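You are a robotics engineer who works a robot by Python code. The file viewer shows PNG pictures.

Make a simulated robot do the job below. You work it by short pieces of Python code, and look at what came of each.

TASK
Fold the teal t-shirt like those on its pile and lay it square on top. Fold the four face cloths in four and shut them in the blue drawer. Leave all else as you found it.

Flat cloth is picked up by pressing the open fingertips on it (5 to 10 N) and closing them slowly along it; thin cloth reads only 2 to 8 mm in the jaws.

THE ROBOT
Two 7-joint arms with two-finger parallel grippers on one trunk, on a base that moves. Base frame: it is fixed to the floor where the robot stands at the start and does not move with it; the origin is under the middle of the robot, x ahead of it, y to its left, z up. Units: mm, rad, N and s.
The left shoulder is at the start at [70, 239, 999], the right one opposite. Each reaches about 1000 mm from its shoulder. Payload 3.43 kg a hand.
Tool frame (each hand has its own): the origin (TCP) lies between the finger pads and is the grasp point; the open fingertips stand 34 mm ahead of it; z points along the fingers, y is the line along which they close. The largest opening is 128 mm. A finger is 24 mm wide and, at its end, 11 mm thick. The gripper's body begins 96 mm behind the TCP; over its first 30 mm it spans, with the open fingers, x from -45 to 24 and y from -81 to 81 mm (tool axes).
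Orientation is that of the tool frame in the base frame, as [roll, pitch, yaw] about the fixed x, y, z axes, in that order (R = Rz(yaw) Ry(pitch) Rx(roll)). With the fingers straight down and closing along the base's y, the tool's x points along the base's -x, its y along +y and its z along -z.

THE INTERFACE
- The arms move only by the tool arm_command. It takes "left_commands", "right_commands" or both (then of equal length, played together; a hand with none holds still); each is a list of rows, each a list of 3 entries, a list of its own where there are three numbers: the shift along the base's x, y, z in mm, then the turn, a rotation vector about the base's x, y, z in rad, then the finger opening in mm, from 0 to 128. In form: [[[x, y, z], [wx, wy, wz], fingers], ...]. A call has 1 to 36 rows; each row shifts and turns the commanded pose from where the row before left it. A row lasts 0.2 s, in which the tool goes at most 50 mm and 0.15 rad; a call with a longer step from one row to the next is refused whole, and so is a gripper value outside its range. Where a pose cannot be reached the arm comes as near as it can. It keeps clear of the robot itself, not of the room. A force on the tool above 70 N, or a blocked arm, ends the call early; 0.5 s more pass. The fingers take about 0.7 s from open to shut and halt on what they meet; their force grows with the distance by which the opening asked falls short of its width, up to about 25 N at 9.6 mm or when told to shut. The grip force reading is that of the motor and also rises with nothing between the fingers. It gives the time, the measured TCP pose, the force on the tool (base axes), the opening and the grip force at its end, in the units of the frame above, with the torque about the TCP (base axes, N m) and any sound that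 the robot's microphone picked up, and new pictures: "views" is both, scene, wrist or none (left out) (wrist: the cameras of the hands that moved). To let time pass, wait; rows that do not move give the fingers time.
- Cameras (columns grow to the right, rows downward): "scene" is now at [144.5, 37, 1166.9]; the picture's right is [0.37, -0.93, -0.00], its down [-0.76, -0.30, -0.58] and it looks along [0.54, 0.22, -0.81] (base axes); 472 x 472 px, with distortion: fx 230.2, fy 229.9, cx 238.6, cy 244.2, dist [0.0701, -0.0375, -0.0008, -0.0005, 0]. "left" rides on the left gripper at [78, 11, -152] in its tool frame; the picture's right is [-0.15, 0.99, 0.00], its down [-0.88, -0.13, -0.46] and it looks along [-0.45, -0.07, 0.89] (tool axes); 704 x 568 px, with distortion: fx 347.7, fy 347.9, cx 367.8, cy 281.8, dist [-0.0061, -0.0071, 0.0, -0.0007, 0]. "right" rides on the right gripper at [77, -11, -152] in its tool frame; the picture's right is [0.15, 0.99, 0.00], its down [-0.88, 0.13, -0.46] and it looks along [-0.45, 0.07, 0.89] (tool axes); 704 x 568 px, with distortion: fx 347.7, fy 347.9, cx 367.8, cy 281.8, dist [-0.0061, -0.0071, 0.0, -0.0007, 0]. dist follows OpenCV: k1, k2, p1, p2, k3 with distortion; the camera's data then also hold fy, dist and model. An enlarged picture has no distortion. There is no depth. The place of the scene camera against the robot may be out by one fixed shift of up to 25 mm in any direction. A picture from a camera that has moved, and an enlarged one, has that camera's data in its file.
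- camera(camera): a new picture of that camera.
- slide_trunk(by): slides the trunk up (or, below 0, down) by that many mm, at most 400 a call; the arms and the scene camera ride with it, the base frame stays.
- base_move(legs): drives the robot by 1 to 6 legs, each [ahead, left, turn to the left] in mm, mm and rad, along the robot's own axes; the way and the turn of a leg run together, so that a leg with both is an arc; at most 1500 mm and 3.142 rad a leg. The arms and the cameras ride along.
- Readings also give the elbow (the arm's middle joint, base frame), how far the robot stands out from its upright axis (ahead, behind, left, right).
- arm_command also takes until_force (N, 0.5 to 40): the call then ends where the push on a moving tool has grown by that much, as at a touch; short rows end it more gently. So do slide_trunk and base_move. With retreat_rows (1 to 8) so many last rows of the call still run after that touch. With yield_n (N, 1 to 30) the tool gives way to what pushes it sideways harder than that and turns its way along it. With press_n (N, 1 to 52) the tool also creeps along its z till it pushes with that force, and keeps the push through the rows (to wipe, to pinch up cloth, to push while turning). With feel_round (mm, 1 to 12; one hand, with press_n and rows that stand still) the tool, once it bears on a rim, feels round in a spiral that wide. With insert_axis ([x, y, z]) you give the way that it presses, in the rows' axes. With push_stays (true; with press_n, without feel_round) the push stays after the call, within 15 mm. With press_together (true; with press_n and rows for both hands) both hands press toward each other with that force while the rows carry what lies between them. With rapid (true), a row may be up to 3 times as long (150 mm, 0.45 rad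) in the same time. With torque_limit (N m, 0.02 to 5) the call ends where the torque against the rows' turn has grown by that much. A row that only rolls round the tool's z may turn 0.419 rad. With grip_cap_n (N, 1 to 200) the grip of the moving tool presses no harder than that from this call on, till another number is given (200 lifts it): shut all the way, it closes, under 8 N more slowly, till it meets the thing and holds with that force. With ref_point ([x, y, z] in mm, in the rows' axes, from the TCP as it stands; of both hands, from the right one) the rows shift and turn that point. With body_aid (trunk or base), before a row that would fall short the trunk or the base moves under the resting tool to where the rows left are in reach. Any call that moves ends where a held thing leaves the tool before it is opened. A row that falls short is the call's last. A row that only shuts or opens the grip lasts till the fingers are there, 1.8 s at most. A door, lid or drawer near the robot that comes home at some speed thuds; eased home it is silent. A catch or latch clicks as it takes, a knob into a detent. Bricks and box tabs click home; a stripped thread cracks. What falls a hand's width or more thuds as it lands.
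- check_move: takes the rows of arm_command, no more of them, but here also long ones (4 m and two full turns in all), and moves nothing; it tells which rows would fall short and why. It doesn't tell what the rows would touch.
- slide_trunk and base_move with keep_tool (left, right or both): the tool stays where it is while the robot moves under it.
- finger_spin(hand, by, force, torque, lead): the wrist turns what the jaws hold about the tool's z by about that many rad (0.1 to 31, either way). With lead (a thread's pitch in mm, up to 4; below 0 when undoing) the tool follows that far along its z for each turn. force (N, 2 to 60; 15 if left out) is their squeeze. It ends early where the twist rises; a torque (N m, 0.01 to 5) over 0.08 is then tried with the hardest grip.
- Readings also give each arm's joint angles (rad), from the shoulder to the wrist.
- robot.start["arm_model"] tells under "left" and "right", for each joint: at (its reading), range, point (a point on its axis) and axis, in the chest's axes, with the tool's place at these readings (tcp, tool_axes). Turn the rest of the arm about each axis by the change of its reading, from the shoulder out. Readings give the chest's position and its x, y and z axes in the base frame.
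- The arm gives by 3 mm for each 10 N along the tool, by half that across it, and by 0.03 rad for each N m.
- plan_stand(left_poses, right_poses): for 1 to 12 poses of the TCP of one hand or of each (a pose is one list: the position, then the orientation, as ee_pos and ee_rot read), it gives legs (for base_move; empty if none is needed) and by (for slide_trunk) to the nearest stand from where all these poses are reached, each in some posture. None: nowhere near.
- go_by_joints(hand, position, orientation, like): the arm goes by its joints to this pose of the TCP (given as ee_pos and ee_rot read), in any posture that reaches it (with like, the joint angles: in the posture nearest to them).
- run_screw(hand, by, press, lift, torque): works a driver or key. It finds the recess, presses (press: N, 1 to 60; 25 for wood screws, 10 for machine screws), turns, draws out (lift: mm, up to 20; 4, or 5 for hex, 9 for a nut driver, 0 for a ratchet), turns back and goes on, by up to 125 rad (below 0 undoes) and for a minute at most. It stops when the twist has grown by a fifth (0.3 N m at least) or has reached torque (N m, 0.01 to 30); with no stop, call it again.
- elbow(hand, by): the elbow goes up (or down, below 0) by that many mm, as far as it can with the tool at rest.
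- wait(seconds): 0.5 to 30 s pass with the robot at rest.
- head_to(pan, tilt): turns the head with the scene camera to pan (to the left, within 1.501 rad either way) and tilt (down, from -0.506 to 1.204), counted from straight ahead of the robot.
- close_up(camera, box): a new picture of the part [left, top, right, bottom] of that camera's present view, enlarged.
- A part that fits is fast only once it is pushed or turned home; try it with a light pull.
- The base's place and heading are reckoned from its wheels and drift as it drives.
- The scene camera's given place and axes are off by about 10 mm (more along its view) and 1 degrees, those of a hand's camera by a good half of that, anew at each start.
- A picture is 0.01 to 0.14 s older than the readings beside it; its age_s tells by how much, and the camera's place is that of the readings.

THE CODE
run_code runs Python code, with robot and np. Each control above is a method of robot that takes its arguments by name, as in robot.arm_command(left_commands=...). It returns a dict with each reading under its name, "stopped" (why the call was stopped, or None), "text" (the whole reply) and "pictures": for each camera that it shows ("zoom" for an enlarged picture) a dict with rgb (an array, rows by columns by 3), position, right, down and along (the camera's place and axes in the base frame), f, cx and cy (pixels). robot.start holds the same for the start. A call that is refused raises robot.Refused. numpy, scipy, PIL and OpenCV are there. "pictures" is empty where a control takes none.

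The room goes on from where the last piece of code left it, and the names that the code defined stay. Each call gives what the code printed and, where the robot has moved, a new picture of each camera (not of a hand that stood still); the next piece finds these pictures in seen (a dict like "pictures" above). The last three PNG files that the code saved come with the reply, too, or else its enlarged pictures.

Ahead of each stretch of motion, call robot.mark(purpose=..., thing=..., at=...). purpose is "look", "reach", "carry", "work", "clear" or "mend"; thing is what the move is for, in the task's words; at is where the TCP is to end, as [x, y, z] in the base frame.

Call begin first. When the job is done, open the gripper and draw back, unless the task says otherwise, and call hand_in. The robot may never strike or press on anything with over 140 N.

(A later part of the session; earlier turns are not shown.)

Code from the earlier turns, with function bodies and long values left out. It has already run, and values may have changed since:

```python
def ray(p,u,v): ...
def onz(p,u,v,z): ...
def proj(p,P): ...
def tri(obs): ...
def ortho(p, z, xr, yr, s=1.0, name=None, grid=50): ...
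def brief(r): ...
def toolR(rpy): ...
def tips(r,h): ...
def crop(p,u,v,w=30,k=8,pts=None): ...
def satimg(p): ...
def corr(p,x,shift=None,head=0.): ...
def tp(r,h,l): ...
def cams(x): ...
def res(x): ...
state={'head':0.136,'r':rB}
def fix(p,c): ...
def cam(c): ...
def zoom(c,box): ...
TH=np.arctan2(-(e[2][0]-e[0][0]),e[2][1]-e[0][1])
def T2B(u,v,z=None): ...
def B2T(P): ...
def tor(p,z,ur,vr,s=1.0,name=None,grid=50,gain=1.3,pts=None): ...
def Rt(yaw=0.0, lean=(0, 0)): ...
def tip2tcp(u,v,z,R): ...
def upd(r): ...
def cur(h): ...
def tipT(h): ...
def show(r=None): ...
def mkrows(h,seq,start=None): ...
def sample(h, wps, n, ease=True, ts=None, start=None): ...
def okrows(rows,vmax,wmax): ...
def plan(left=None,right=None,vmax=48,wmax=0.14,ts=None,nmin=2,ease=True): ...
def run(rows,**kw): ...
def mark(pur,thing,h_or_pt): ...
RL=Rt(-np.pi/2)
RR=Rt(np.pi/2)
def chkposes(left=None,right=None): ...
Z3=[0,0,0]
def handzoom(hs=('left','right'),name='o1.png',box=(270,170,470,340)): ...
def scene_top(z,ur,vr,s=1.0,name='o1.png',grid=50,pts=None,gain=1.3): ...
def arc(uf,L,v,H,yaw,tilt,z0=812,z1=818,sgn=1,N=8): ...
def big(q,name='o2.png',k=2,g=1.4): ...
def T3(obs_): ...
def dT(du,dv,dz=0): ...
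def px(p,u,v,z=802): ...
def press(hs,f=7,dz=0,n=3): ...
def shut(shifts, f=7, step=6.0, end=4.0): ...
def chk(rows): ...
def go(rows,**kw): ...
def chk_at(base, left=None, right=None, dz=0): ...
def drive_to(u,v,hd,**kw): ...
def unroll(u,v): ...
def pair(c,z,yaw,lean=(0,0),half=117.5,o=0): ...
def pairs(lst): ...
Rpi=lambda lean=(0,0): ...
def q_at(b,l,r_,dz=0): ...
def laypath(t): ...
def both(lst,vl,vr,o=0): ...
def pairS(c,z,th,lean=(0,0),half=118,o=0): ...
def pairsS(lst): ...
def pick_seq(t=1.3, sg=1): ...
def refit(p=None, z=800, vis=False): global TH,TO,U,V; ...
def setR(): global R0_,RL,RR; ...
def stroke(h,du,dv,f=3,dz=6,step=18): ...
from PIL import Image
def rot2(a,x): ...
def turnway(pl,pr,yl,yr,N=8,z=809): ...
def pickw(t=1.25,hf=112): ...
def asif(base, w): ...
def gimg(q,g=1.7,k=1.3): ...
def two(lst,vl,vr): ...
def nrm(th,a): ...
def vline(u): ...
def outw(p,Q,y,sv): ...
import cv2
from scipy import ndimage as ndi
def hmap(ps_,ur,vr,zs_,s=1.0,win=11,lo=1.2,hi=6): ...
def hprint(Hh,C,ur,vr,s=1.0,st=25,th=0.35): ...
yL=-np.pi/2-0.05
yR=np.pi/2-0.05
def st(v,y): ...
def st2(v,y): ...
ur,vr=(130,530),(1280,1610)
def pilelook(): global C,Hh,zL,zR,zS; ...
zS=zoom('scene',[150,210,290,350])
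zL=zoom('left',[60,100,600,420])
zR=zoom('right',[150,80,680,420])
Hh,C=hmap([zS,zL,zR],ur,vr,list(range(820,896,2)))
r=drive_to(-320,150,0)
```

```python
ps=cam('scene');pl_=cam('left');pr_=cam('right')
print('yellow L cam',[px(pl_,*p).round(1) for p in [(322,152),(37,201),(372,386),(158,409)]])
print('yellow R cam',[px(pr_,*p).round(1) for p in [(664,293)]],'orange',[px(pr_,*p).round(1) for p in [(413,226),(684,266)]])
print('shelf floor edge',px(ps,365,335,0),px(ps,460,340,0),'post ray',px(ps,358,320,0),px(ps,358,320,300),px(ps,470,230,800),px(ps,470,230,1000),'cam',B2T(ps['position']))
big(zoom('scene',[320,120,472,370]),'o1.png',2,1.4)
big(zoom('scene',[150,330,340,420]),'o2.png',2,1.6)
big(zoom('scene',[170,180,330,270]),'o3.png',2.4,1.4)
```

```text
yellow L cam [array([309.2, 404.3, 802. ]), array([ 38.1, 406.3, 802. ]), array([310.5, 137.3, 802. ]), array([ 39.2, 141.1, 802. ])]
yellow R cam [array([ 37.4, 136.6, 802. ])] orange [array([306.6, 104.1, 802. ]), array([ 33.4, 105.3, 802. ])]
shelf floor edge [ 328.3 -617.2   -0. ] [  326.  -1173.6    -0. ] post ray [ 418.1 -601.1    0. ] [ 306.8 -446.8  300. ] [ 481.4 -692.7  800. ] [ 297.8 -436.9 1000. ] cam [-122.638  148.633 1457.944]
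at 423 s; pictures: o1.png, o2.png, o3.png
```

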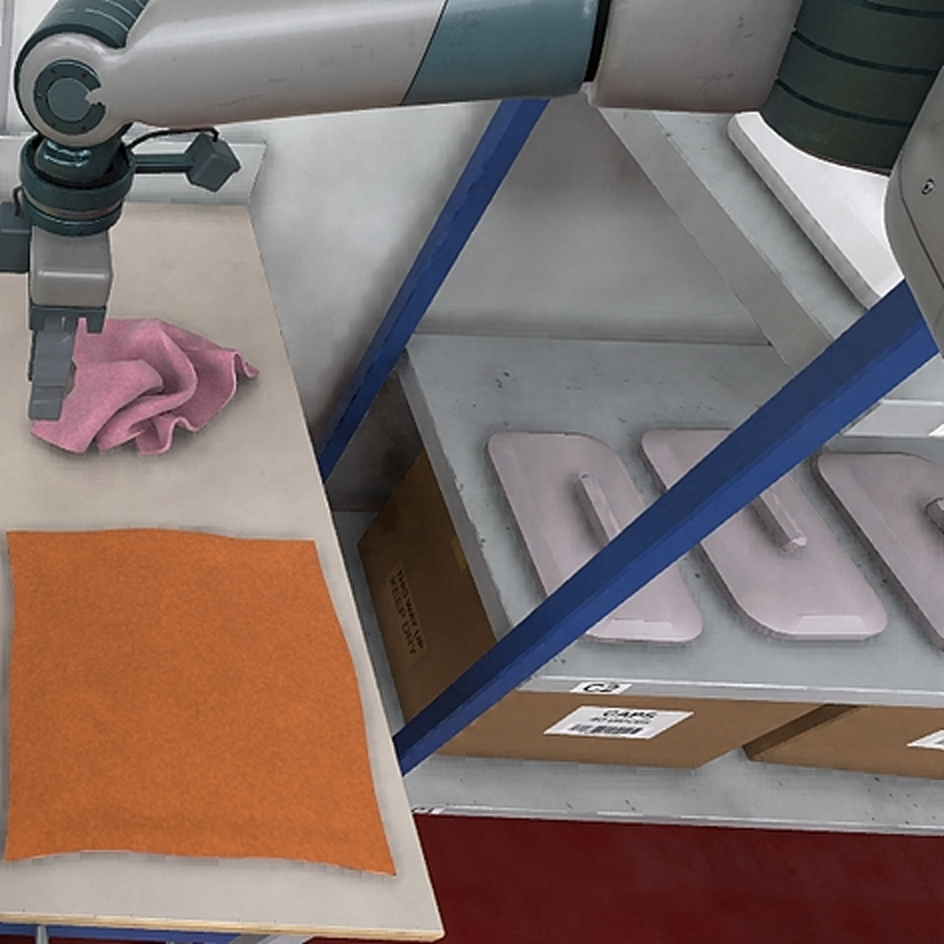

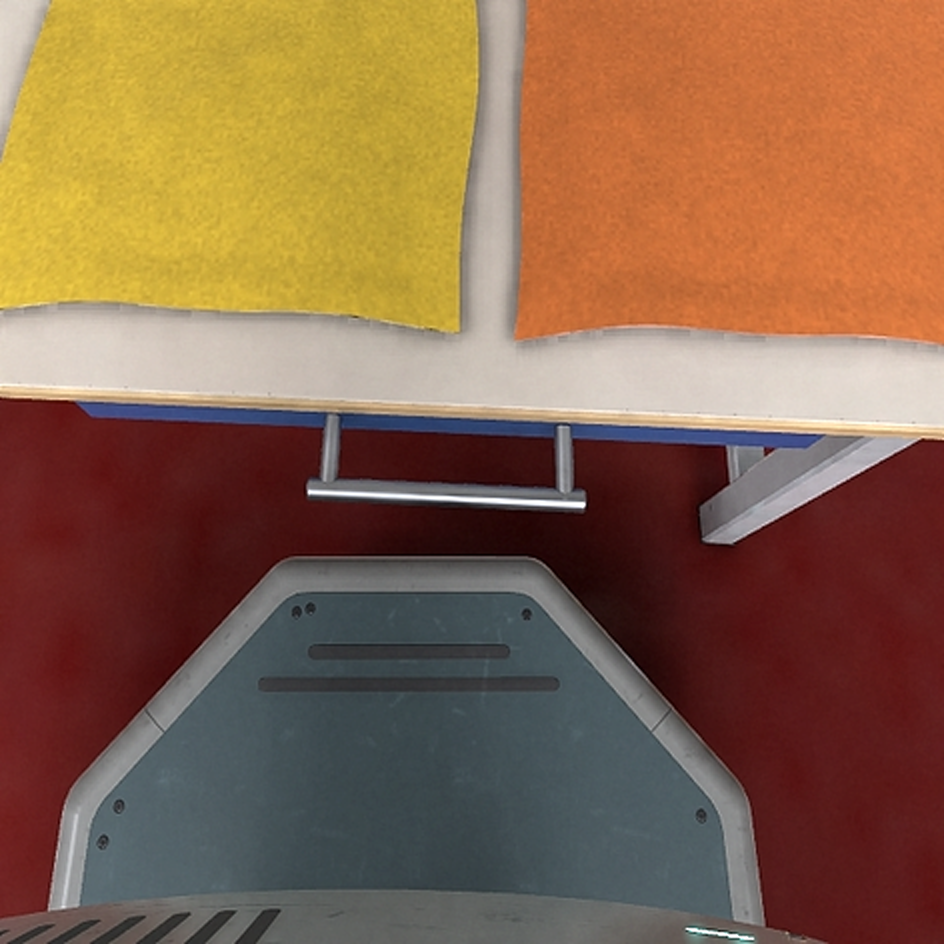

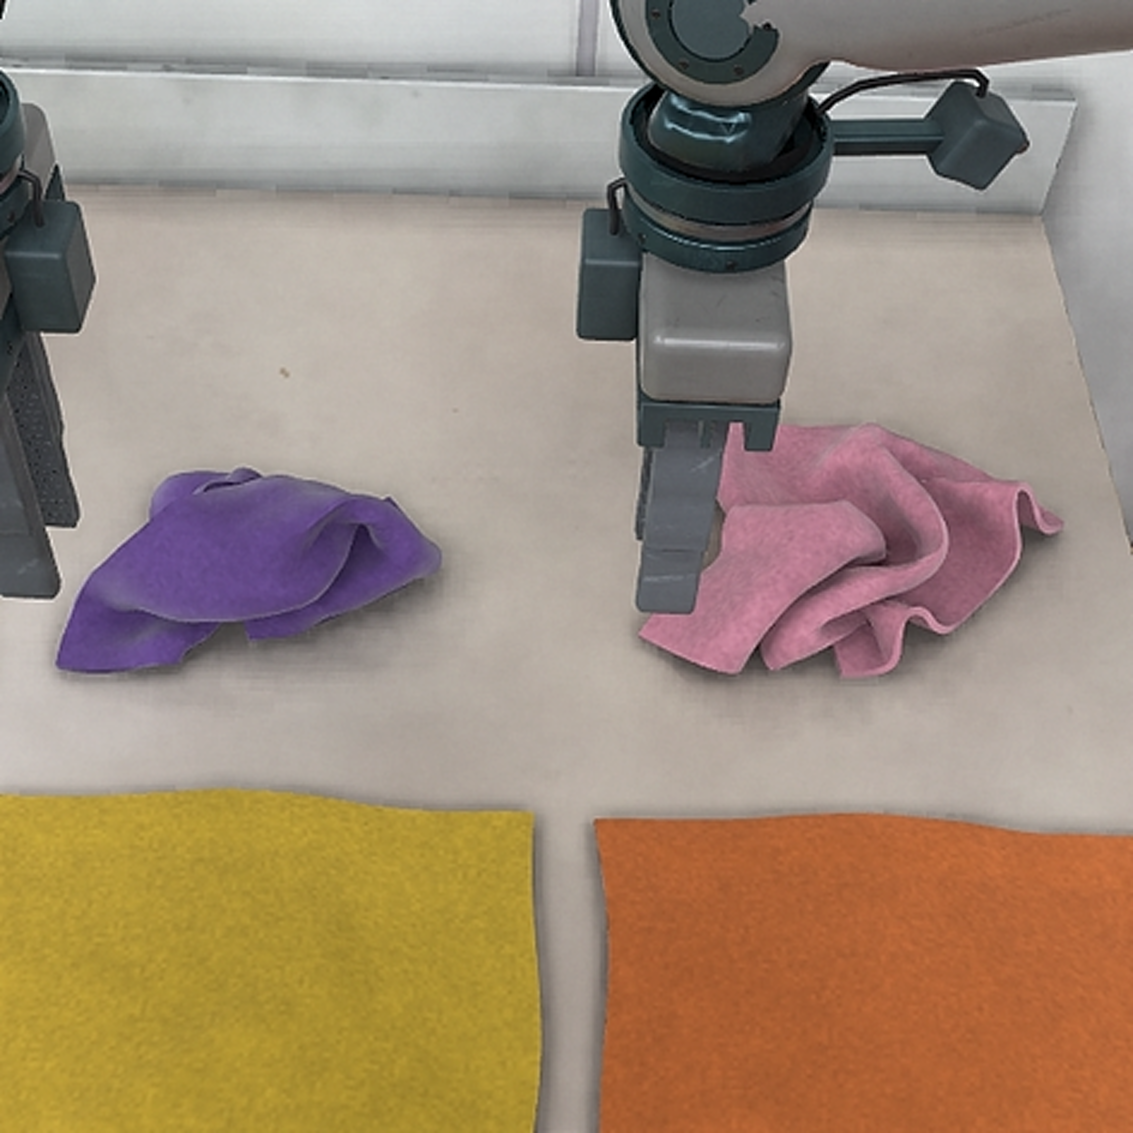

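```python
b0=B2T(state['r']['robot x, y, heading'][:2]);h0=state['r']['robot x, y, heading'][2]-TH;print(b0,h0)
def fold1(vl,vr_,uf=310,un=38,t=0.55):
    lst=[(uf-22,804,0),(uf-60,880,0),((uf+un)/2,915,0.25),(un+60,870,0.48),(un+28,815,t),(un-5,812,t)]
    return both(lst,vl,vr_)
for b,dz in [((b0[0],b0[1],h0),0),((b0[0],b0[1],h0),150),((-370,150,0),0),((-400,150,0),0)]:
    for vl,vr_ in ((383,159),(83,-141)):
        A=fold1(vl,vr_);print(np.round(b,2),dz,vl,q_at(b,A['left'],A['right'],dz))
```

```text
[-290.595  154.225] 0.038681210299515406
[-290.6   154.23    0.04] 0 383 (False, [('left', '4, 5, 6', 'joint 4 at its end ', '49.0')])
[-290.6   154.23    0.04] 0 83 (False, [('right', '4, 5, 6', 'joint 4 at its end ', '61.0')])
[-290.6   154.23    0.04] 150 383 (True, [])
[-290.6   154.23    0.04] 150 83 (True, [])
[-370  150    0] 0 383 (True, [])
[-370  150    0] 0 83 (True, [])
[-400  150    0] 0 383 (True, [])
[-400  150    0] 0 83 (True, [])
at 423 s; pictures: scene
```

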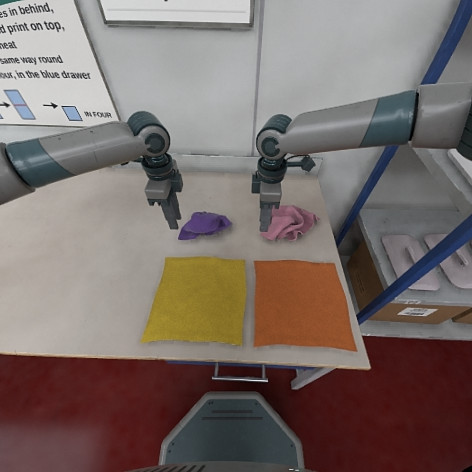

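```python
mark('reach','yellow face cloth',(288,382,804))
r=drive_to(-372,152,0.0)
refit();setR()
r=go(plan(left=[((288,382,850),RL,30)],right=[((288,159,850),RR,30)]))
pl_=cam('left');pr_=cam('right')
def twotop(cl,cr,w=70,s=4.0,z=803,name='o1.png'):
    pl_=cam('left');pr_=cam('right')
    a=tor(pl_,z,(cl[0]-w,cl[0]+w),(cl[1]-w,cl[1]+w),s,None,10 if w<60 else 25,1.4);b=tor(pr_,z,(cr[0]-w,cr[0]+w),(cr[1]-w,cr[1]+w),s,None,10 if w<60 else 25,1.4)
    Image.fromarray(np.hstack([np.array(a),np.array(b)])).save(name)
twotop((290,390),(290,150))
```

```text
t 424.9 stopped None
  left tip [273.  323.4 935.6] z-axis [ 0.  0. -1.] F [-0.2, -0.5, 0.3] M [0.08, -0.04, -0.02] open 29.6 gf 0.1 q [ 1.33  0.57 -1.44  1.62  1.36 -1.58 -0.59]
  right tip [266.6  57.1 936.1] z-axis [-0.01  0.   -1.  ] F [0.3, 0.0, 0.0] M [-0.01, 0.06, -0.04] open 29.8 gf 0.1 q [ 1.66  0.39 -1.95  1.58  1.65 -1.22 -0.36]
base [-369.9  154.3] -0.008
edge u at robot -0.8 slope -0.0014 n 124 sd 0.5 span -179..784
rows 4 every row is in reach
t 426.7 stopped None
  left tip [288.2 383.2 849.1] z-axis [ 0.  0. -1.] F [-0.3, -0.1, 0.4] M [0.0, -0.07, 0.0] open 29.6 gf 0.2 q [ 1.21  0.63 -1.46  1.49  1.28 -1.44 -0.7 ]
  right tip [287.9 159.7 849.7] z-axis [-0. -0. -1.] F [0.1, -0.2, -0.3] M [0.03, 0.03, -0.03] open 29.8 gf 0.1 q [ 1.49  0.12 -1.96  1.27  1.61 -1.17 -0.42]
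at 427 s; pictures: scene, right, left, o1.png
```

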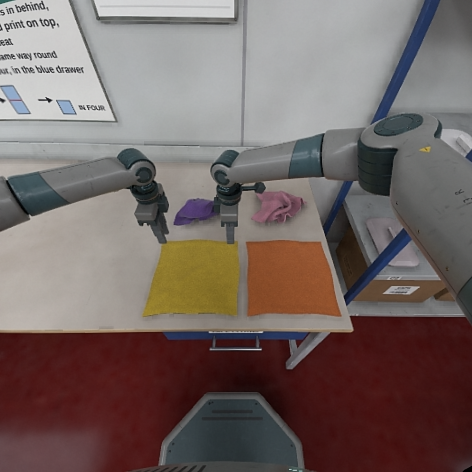

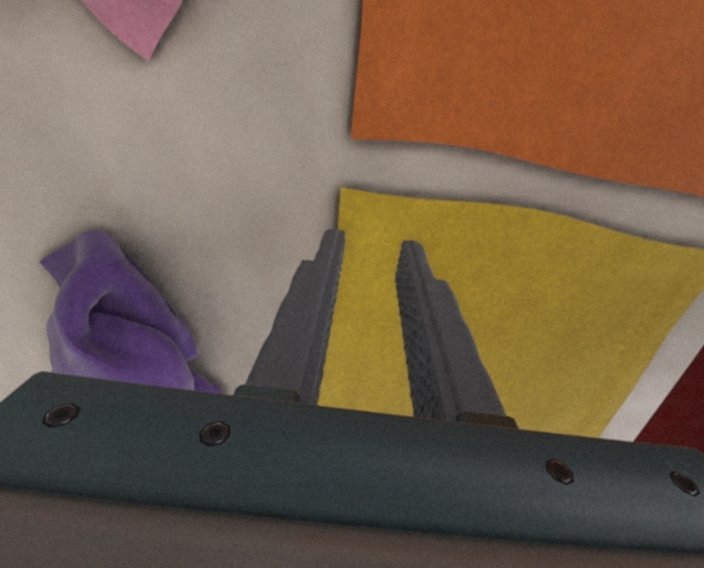

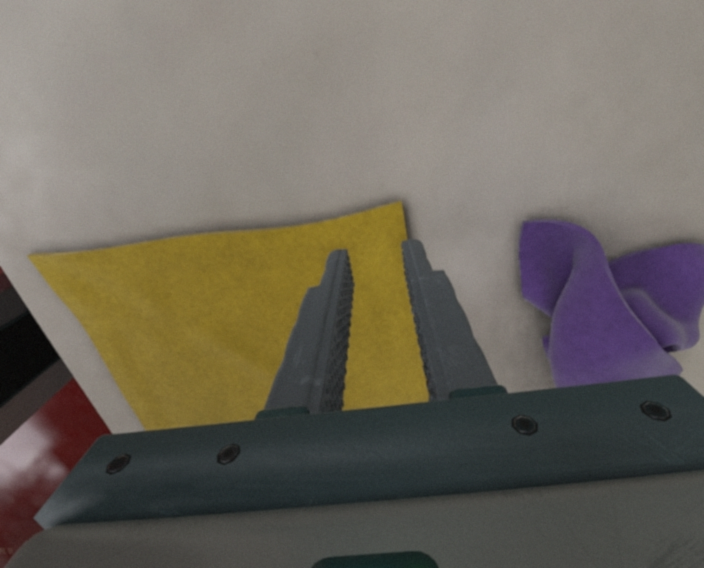

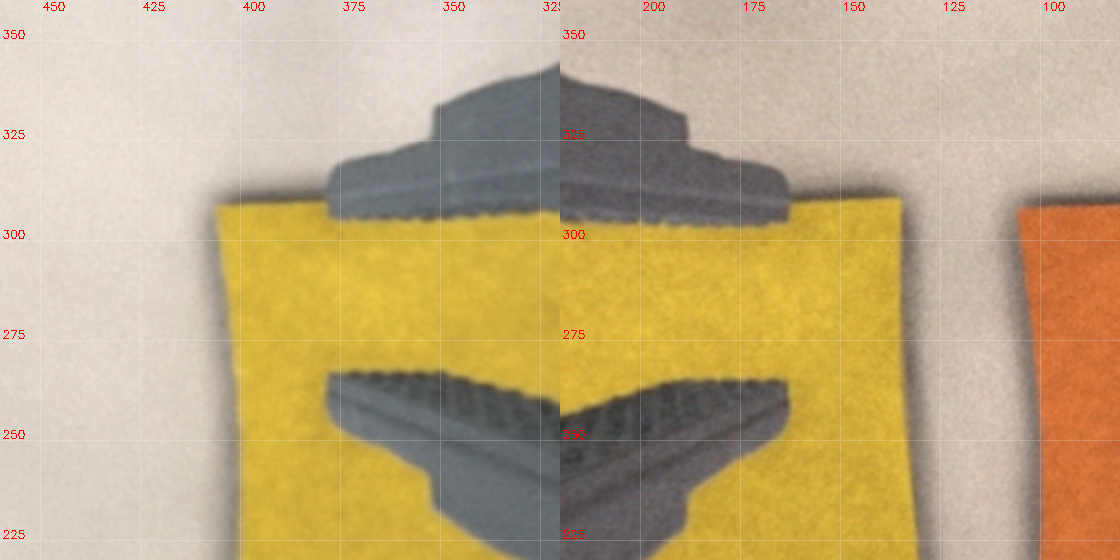

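```python
r=go(plan(left=[((287,383,807),RL,30)],right=[((287,157,807),RR,30)],vmax=25))
r=press(['left','right'],7,0,3)
r=shut({'left':(-1,0),'right':(-1,0)},f=7,step=7.5,end=5)
handzoom(name='o1.png',box=(270,160,470,330))
```

```text
rows 2 every row is in reach
t 427.7 stopped None
  left tip [286.8 381.7 807.4] z-axis [-0.  0. -1.] F [0.1, -0.6, 0.8] M [0.1, 0.0, 0.01] open 29.6 gf 0.1 q [ 1.15  0.6  -1.47  1.44  1.24 -1.39 -0.72]
  right tip [286.8 157.3 807.4] z-axis [-0. -0. -1.] F [0.4, 0.4, 0.1] M [-0.09, 0.06, -0.03] open 29.8 gf 0.1 q [ 1.42  0.11 -1.97  1.21  1.57 -1.13 -0.44]
t 428.8 stopped None
  left tip [287.2 382.2 803.3] z-axis [-0.  0. -1.] F [-1.6, 0.1, 7.5] M [0.06, -0.07, 0.0] open 29.6 gf 0.1 q [ 1.14  0.6  -1.47  1.42  1.24 -1.38 -0.73]
  right tip [286.9 157.3 804. ] z-axis [-0.  0. -1.] F [0.3, 0.0, 6.6] M [-0.04, 0.12, -0.03] open 29.8 gf 0.0 q [ 1.41  0.1  -1.97  1.19  1.57 -1.13 -0.45]
t 430.5 stopped None
  left tip [276.5 380.9 803.5] z-axis [ 0.01 -0.01 -1.  ] F [2.3, -1.0, 8.0] M [0.15, -0.13, 0.0] open 2.9 gf 25.6 q [ 1.14  0.62 -1.47  1.48  1.23 -1.37 -0.7 ]
  right tip [276.1 157.2 804.3] z-axis [ 0.01  0.   -1.  ] F [2.4, 1.5, 5.7] M [0.04, 0.05, -0.02] open 4.2 gf 19.3 q [ 1.42  0.12 -1.97  1.26  1.54 -1.12 -0.4 ]
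at 430 s; pictures: scene, right, left, o1.png
```

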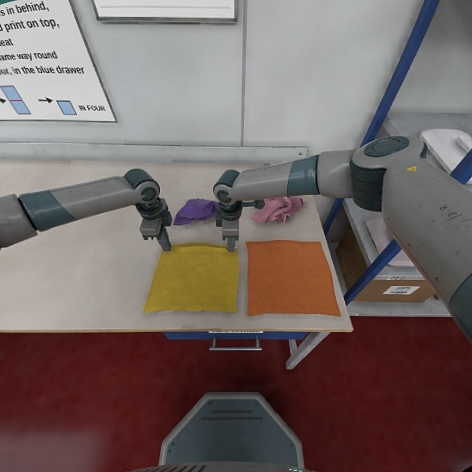

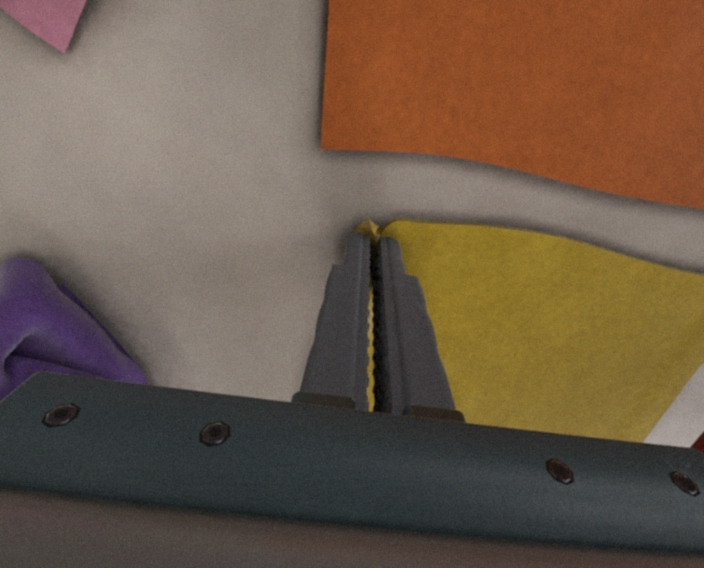

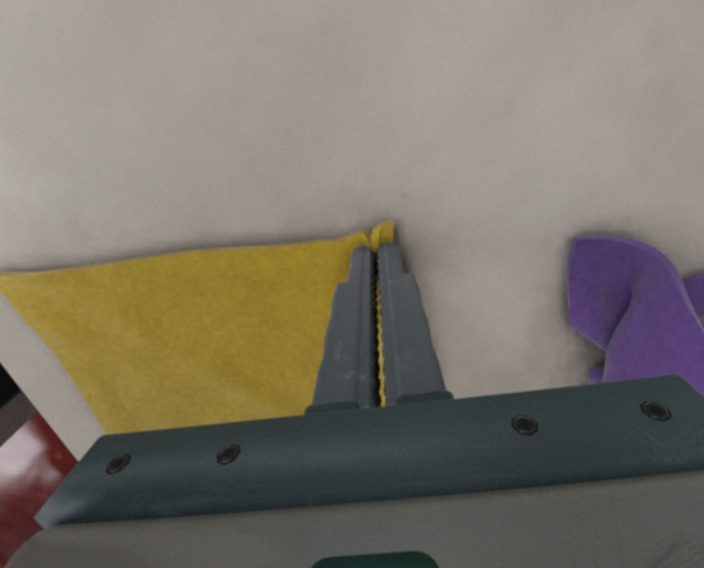

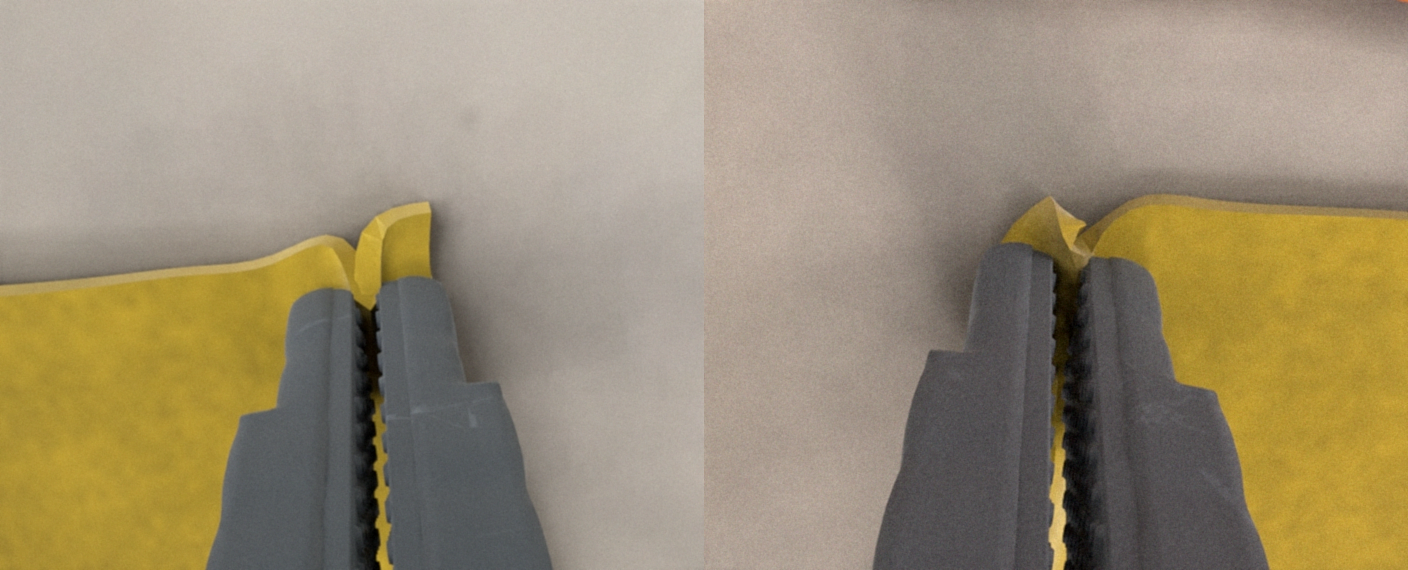

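```python
def mask_of(im,col):
    im=np.array(im).astype(np.float32);hsv=cv2.cvtColor(np.clip(im,0,255).astype(np.uint8),cv2.COLOR_RGB2HSV).astype(int);h,s,v=hsv[...,0],hsv[...,1],hsv[...,2]
    m={'yellow':(h>=19)&(h<=33)&(s>120)&(v>50),'orange':(h>=7)&(h<=17)&(s>130)&(v>85),'purple':(h>=122)&(h<=145)&(s>60),'pink':((h>=155)&(h<=177))&(s>50)&(v>85)}[col]
    m=ndi.binary_opening(m,iterations=1);lab,n=ndi.label(m)
    if n==0: return m
    return ndi.binary_fill_holes(lab==1+np.argmax(ndi.sum(m,lab,range(1,n+1))))
def outline(q,col,z,ur,vr,s=2.0):
    m=mask_of(tor(q,z,ur,vr,s,None,0,1.0),col);i,j=np.nonzero(m);P=np.c_[ur[1]-i/s,vr[1]-j/s]
    cs={n:P[np.argmax(P@d)].round(0) for n,d in dict(FL=(1,1),FR=(1,-1),NL=(-1,1),NR=(-1,-1)).items()}
    rc=cv2.minAreaRect(P.astype(np.float32));print(col,{k:tuple(map(int,v)) for k,v in cs.items()},'area %.0f'%(m.sum()/s/s/100),'rect',np.round(rc[0]),np.round(rc[1]),round(rc[2],1));return cs
q=scene_top(803,(0,350),(90,450),s=2,name=None)
cs=outline(q,'yellow',803,(0,350),(90,450))
unl,unr=cs['NL'][0],cs['NR'][0]
def fold_way(p,un,v1,yaw,t=0.55,P=38,zend=813):
    u0=p[0];u1=un+P;c=(u0+u1)/2;L=(u0-u1)/2;w=[]
    for f,tt in((0.14,0),(0.3,0.08),(0.5,0.25),(0.7,0.43),(0.86,t),(1,t)):
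        ph=np.pi*f;w.append(((c+L*np.cos(ph),p[1]+(v1-p[1])*f,806+(zend-806)*f+0.88*L*np.sin(ph)),Rt(yaw,(tt,0)),0))
    return w
pl=tipT('left');pr=tipT('right')
A=dict(left=fold_way(pl,unl,pl[1]+1,-np.pi/2),right=fold_way(pr,unr,pr[1],np.pi/2))
mark('work','yellow face cloth: fold in half',A['left'][-1][0])
r=go(plan(**A,vmax=26))
q=scene_top(806,(-20,350),(90,450),s=2.4,name='o1.png')
handzoom(name='o2.png',box=(200,100,540,380))
```

```text
yellow {'FL': (272, 399), 'FR': (269, 140), 'NL': (46, 409), 'NR': (46, 139)} area 642 rect [174. 270.] [278. 260.] 89.8
rows 15 every row is in reach
t 434.1 stopped None
  left tip [ 82.6 382.3 811.1] z-axis [ 0.51 -0.   -0.86] F [0.7, 0.2, 5.0] M [-0.23, 0.03, -0.07] open 2.7 gf 24.8 q [ 0.81  0.92 -1.64  2.4   0.22 -1.47  0.02]
  right tip [ 82.5 157.4 812.4] z-axis [ 0.53  0.   -0.85] F [0.2, 1.9, 5.6] M [0.04, -0.4, -0.07] open 3.8 gf 17.9 q [ 1.38  0.05 -2.24  2.16  0.58 -1.54  0.82]
at 434 s; pictures: scene, right, left, o1.png, o2.png
```

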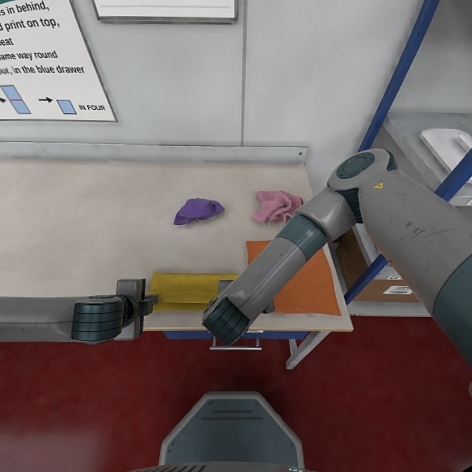

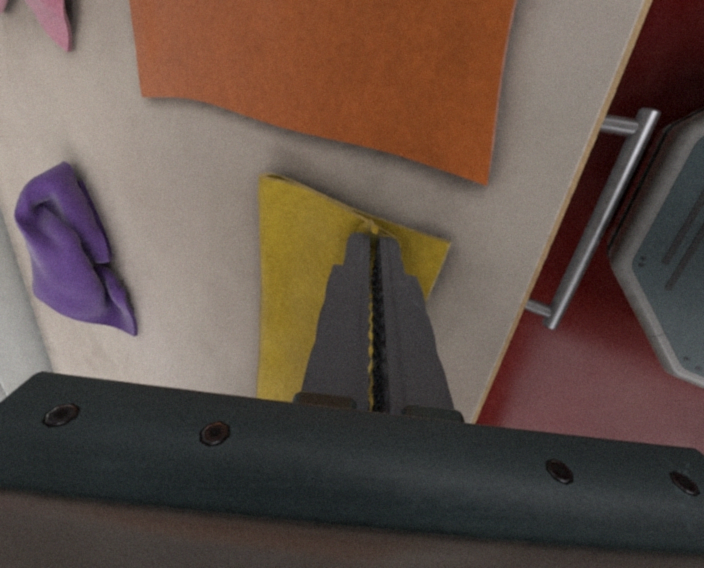

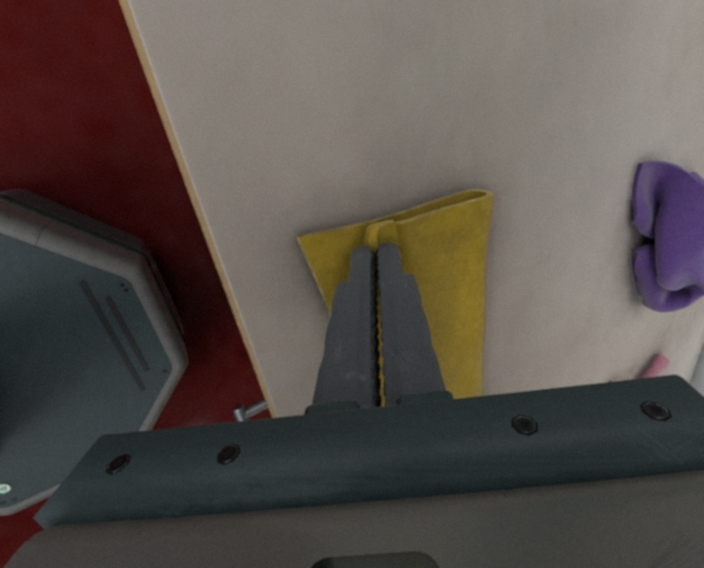

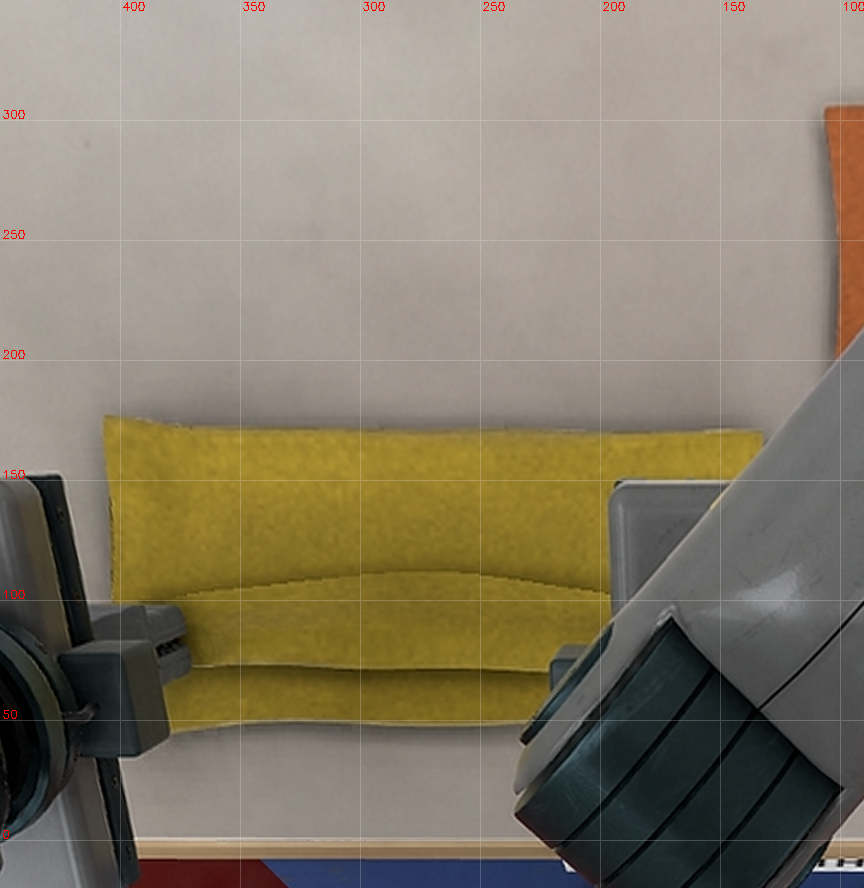

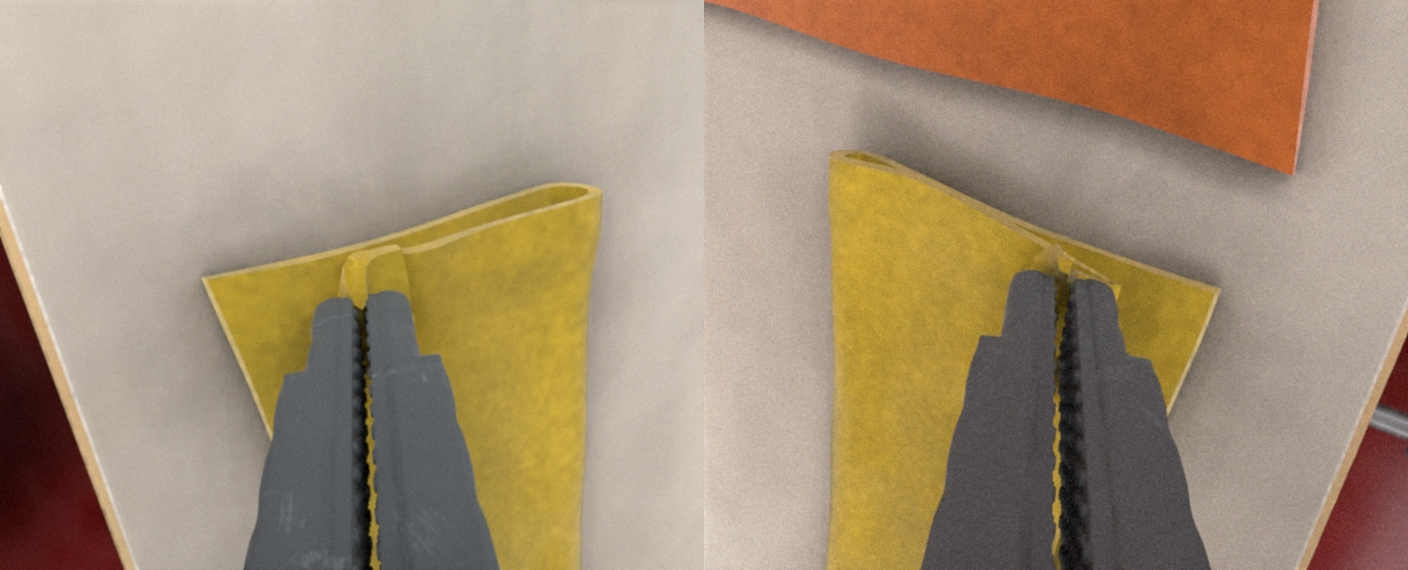

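```python
mark('clear','yellow face cloth',(70,382,830))
r=go({h:[[dT(-4,0,6),Z3,16],[dT(-5,0,5),Z3,28],[dT(-3,0,6),Z3,30],[Z3,Z3,30]] for h in('left','right')})
q=scene_top(806,(-20,350),(90,450),s=2.4,name='o1.png')
handzoom(name='o2.png',box=(200,100,540,380))
```

```text
rows 4 every row is in reach
t 435.2 stopped None
  left tip [ 69.9 382.8 826.6] z-axis [ 0.51  0.   -0.86] F [-0.4, 0.5, 1.1] M [-0.11, 0.06, -0.02] open 29.4 gf 0.0 q [ 0.83  0.93 -1.65  2.46  0.22 -1.52  0.04]
  right tip [ 70.1 156.7 826.3] z-axis [ 0.52  0.   -0.85] F [-1.0, 0.2, -1.3] M [-0.01, -0.22, -0.11] open 30.0 gf 0.1 q [ 1.39  0.05 -2.23  2.21  0.6  -1.58  0.83]
at 435 s; pictures: scene, right, left, o1.png, o2.png
```

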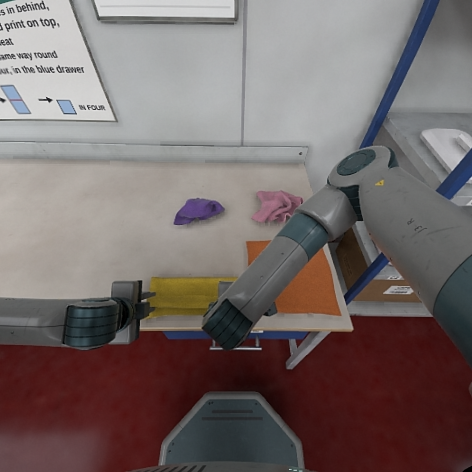

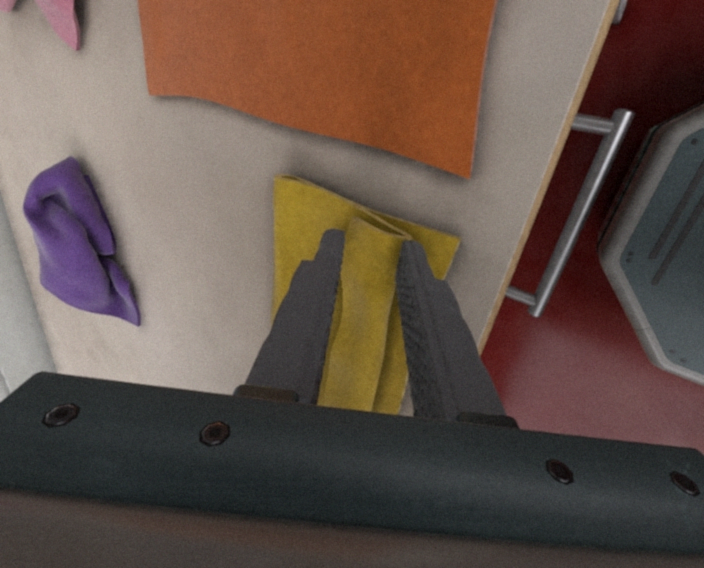

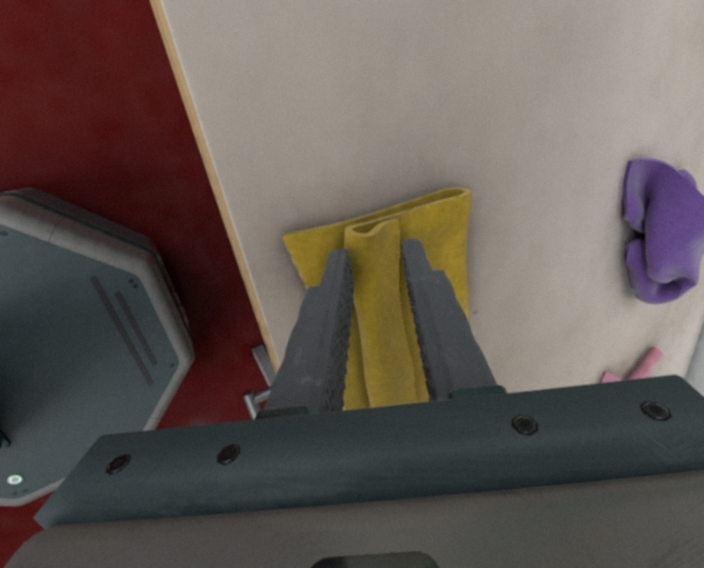

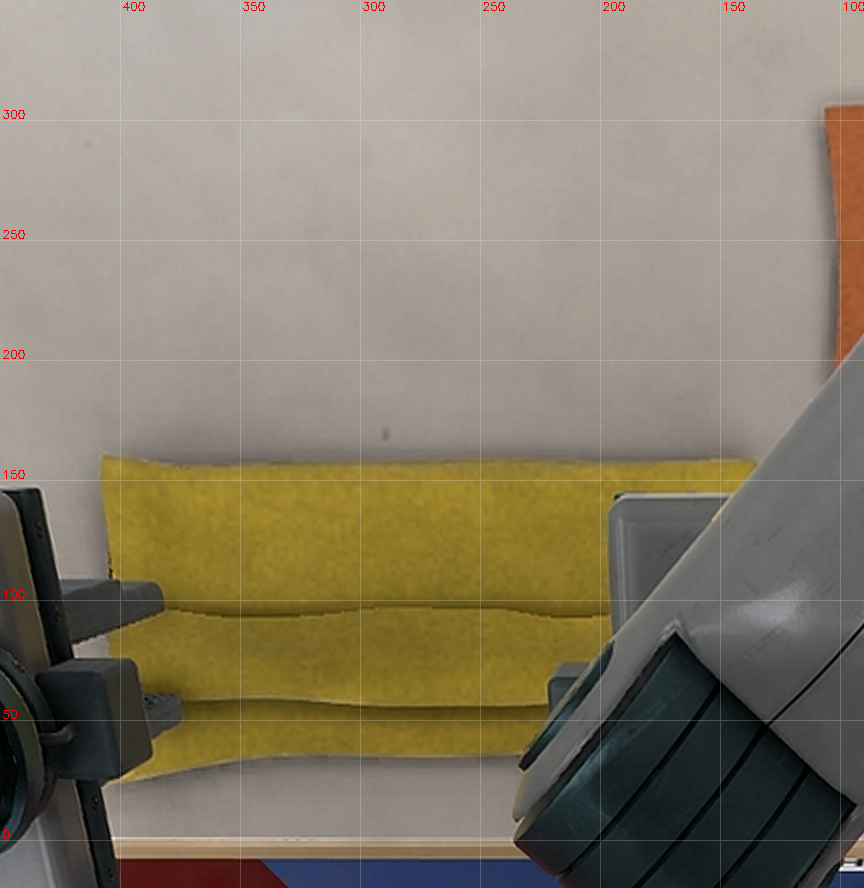

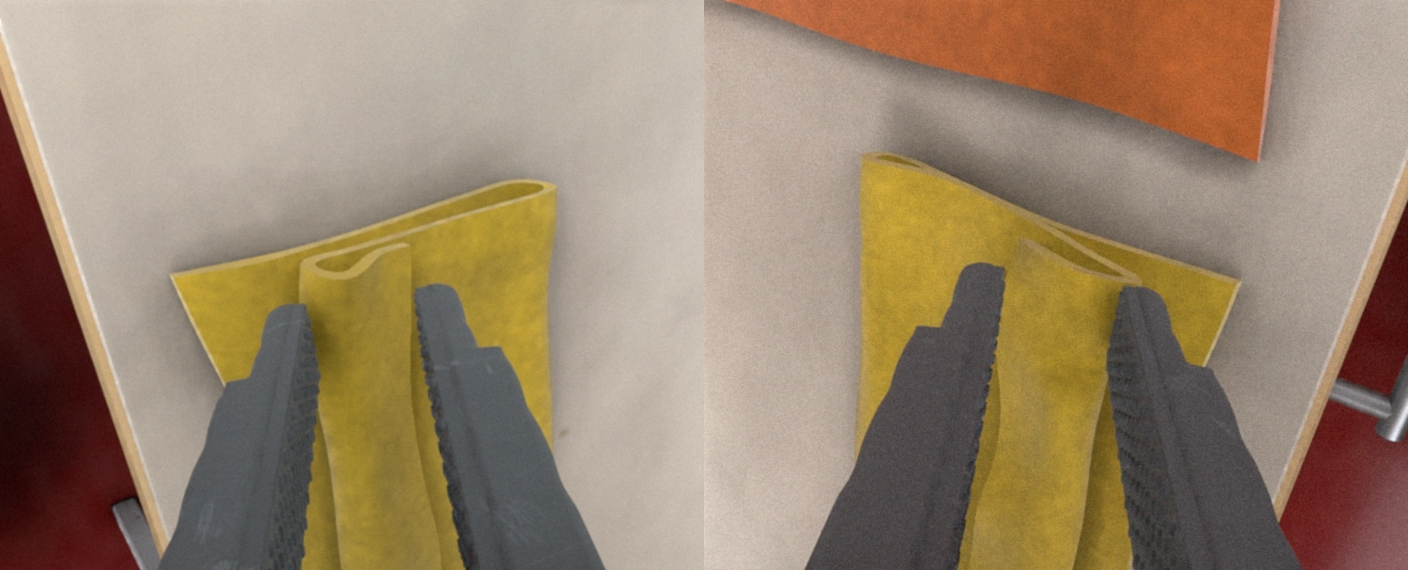

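```python
def spreadposes(u_far,v,yaw,os_,z,dz=3.0):
    return [((u_far-o/2,v,z),Rt(yaw,(-dz/(o+11),0)),o) for o in os_]
mark('mend','yellow face cloth: unroll the turned-back edge',(60,345,809))
o0=14
r=go(plan(left=[((85,365,838),Rt(-np.pi/2,(0.2,0)),20)]+spreadposes(99,345,-np.pi/2,[o0],812),right=[((85,178,838),Rt(np.pi/2,(0.2,0)),20)]+spreadposes(99,198,np.pi/2,[o0],812)))
r=press(['left','right'],5,0,3)
handzoom(name='o3.png',box=(240,140,500,350))
os_=[21,29,38,47,56,65,74,82]
rows={}
for h,v,y in(('left',345,-np.pi/2),('right',198,np.pi/2)):
    z=tipT(h)[2];rows[h]=mkrows(h,[(tip2tcp(*a,R),R,o) for a,R,o in spreadposes(99,v,y,os_,z)])
r=go(rows,press_n=5)
q=scene_top(806,(-20,350),(90,450),s=2.4,name='o1.png')
handzoom(name='o2.png',box=(150,80,590,420))
```

```text
rows 6 every row is in reach
t 437.7 stopped None
  left tip [ 92.2 344.7 812.6] z-axis [-0.12 -0.   -0.99] F [-0.1, -0.1, 0.5] M [0.06, -0.01, 0.01] open 13.4 gf 0.1 q [ 1.05  0.74 -1.51  2.    1.21 -1.51 -0.3 ]
  right tip [ 92.2 198.1 811.9] z-axis [-0.12  0.   -0.99] F [0.2, -0.6, 1.0] M [0.06, 0.13, -0.02] open 13.2 gf 0.3 q [ 1.43  0.12 -2.    1.72  1.48 -1.15  0.05]
t 438.7 stopped None
  left tip [ 92.3 344.7 809.3] z-axis [-0.12 -0.   -0.99] F [-0.8, 0.1, 3.8] M [0.11, -0.09, -0.01] open 13.4 gf 0.1 q [ 1.05  0.73 -1.51  1.99  1.21 -1.5  -0.3 ]
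  right tip [ 92.1 198.  810.3] z-axis [-0.12  0.   -0.99] F [-0.3, 0.1, 3.0] M [0.04, 0.0, -0.01] open 13.2 gf 0.0 q [ 1.42  0.12 -2.    1.72  1.47 -1.15  0.05]
rows 8 every row is in reach
t 440.9 stopped None
  left tip [ 58.  345.1 808.2] z-axis [-0.03  0.   -1.  ] F [1.0, 0.1, 3.1] M [-0.02, -0.15, -0.02] open 82.5 gf 0.3 q [ 1.    0.78 -1.53  2.16  1.05 -1.5  -0.17]
  right tip [ 58.9 197.5 808.5] z-axis [-0.02 -0.   -1.  ] F [1.1, 0.2, 2.5] M [0.03, -0.13, -0.03] open 81.9 gf 0.2 q [ 1.43  0.11 -2.04  1.88  1.29 -1.16  0.29]
at 441 s; pictures: scene, right, left, o3.png, o1.png, o2.png
```

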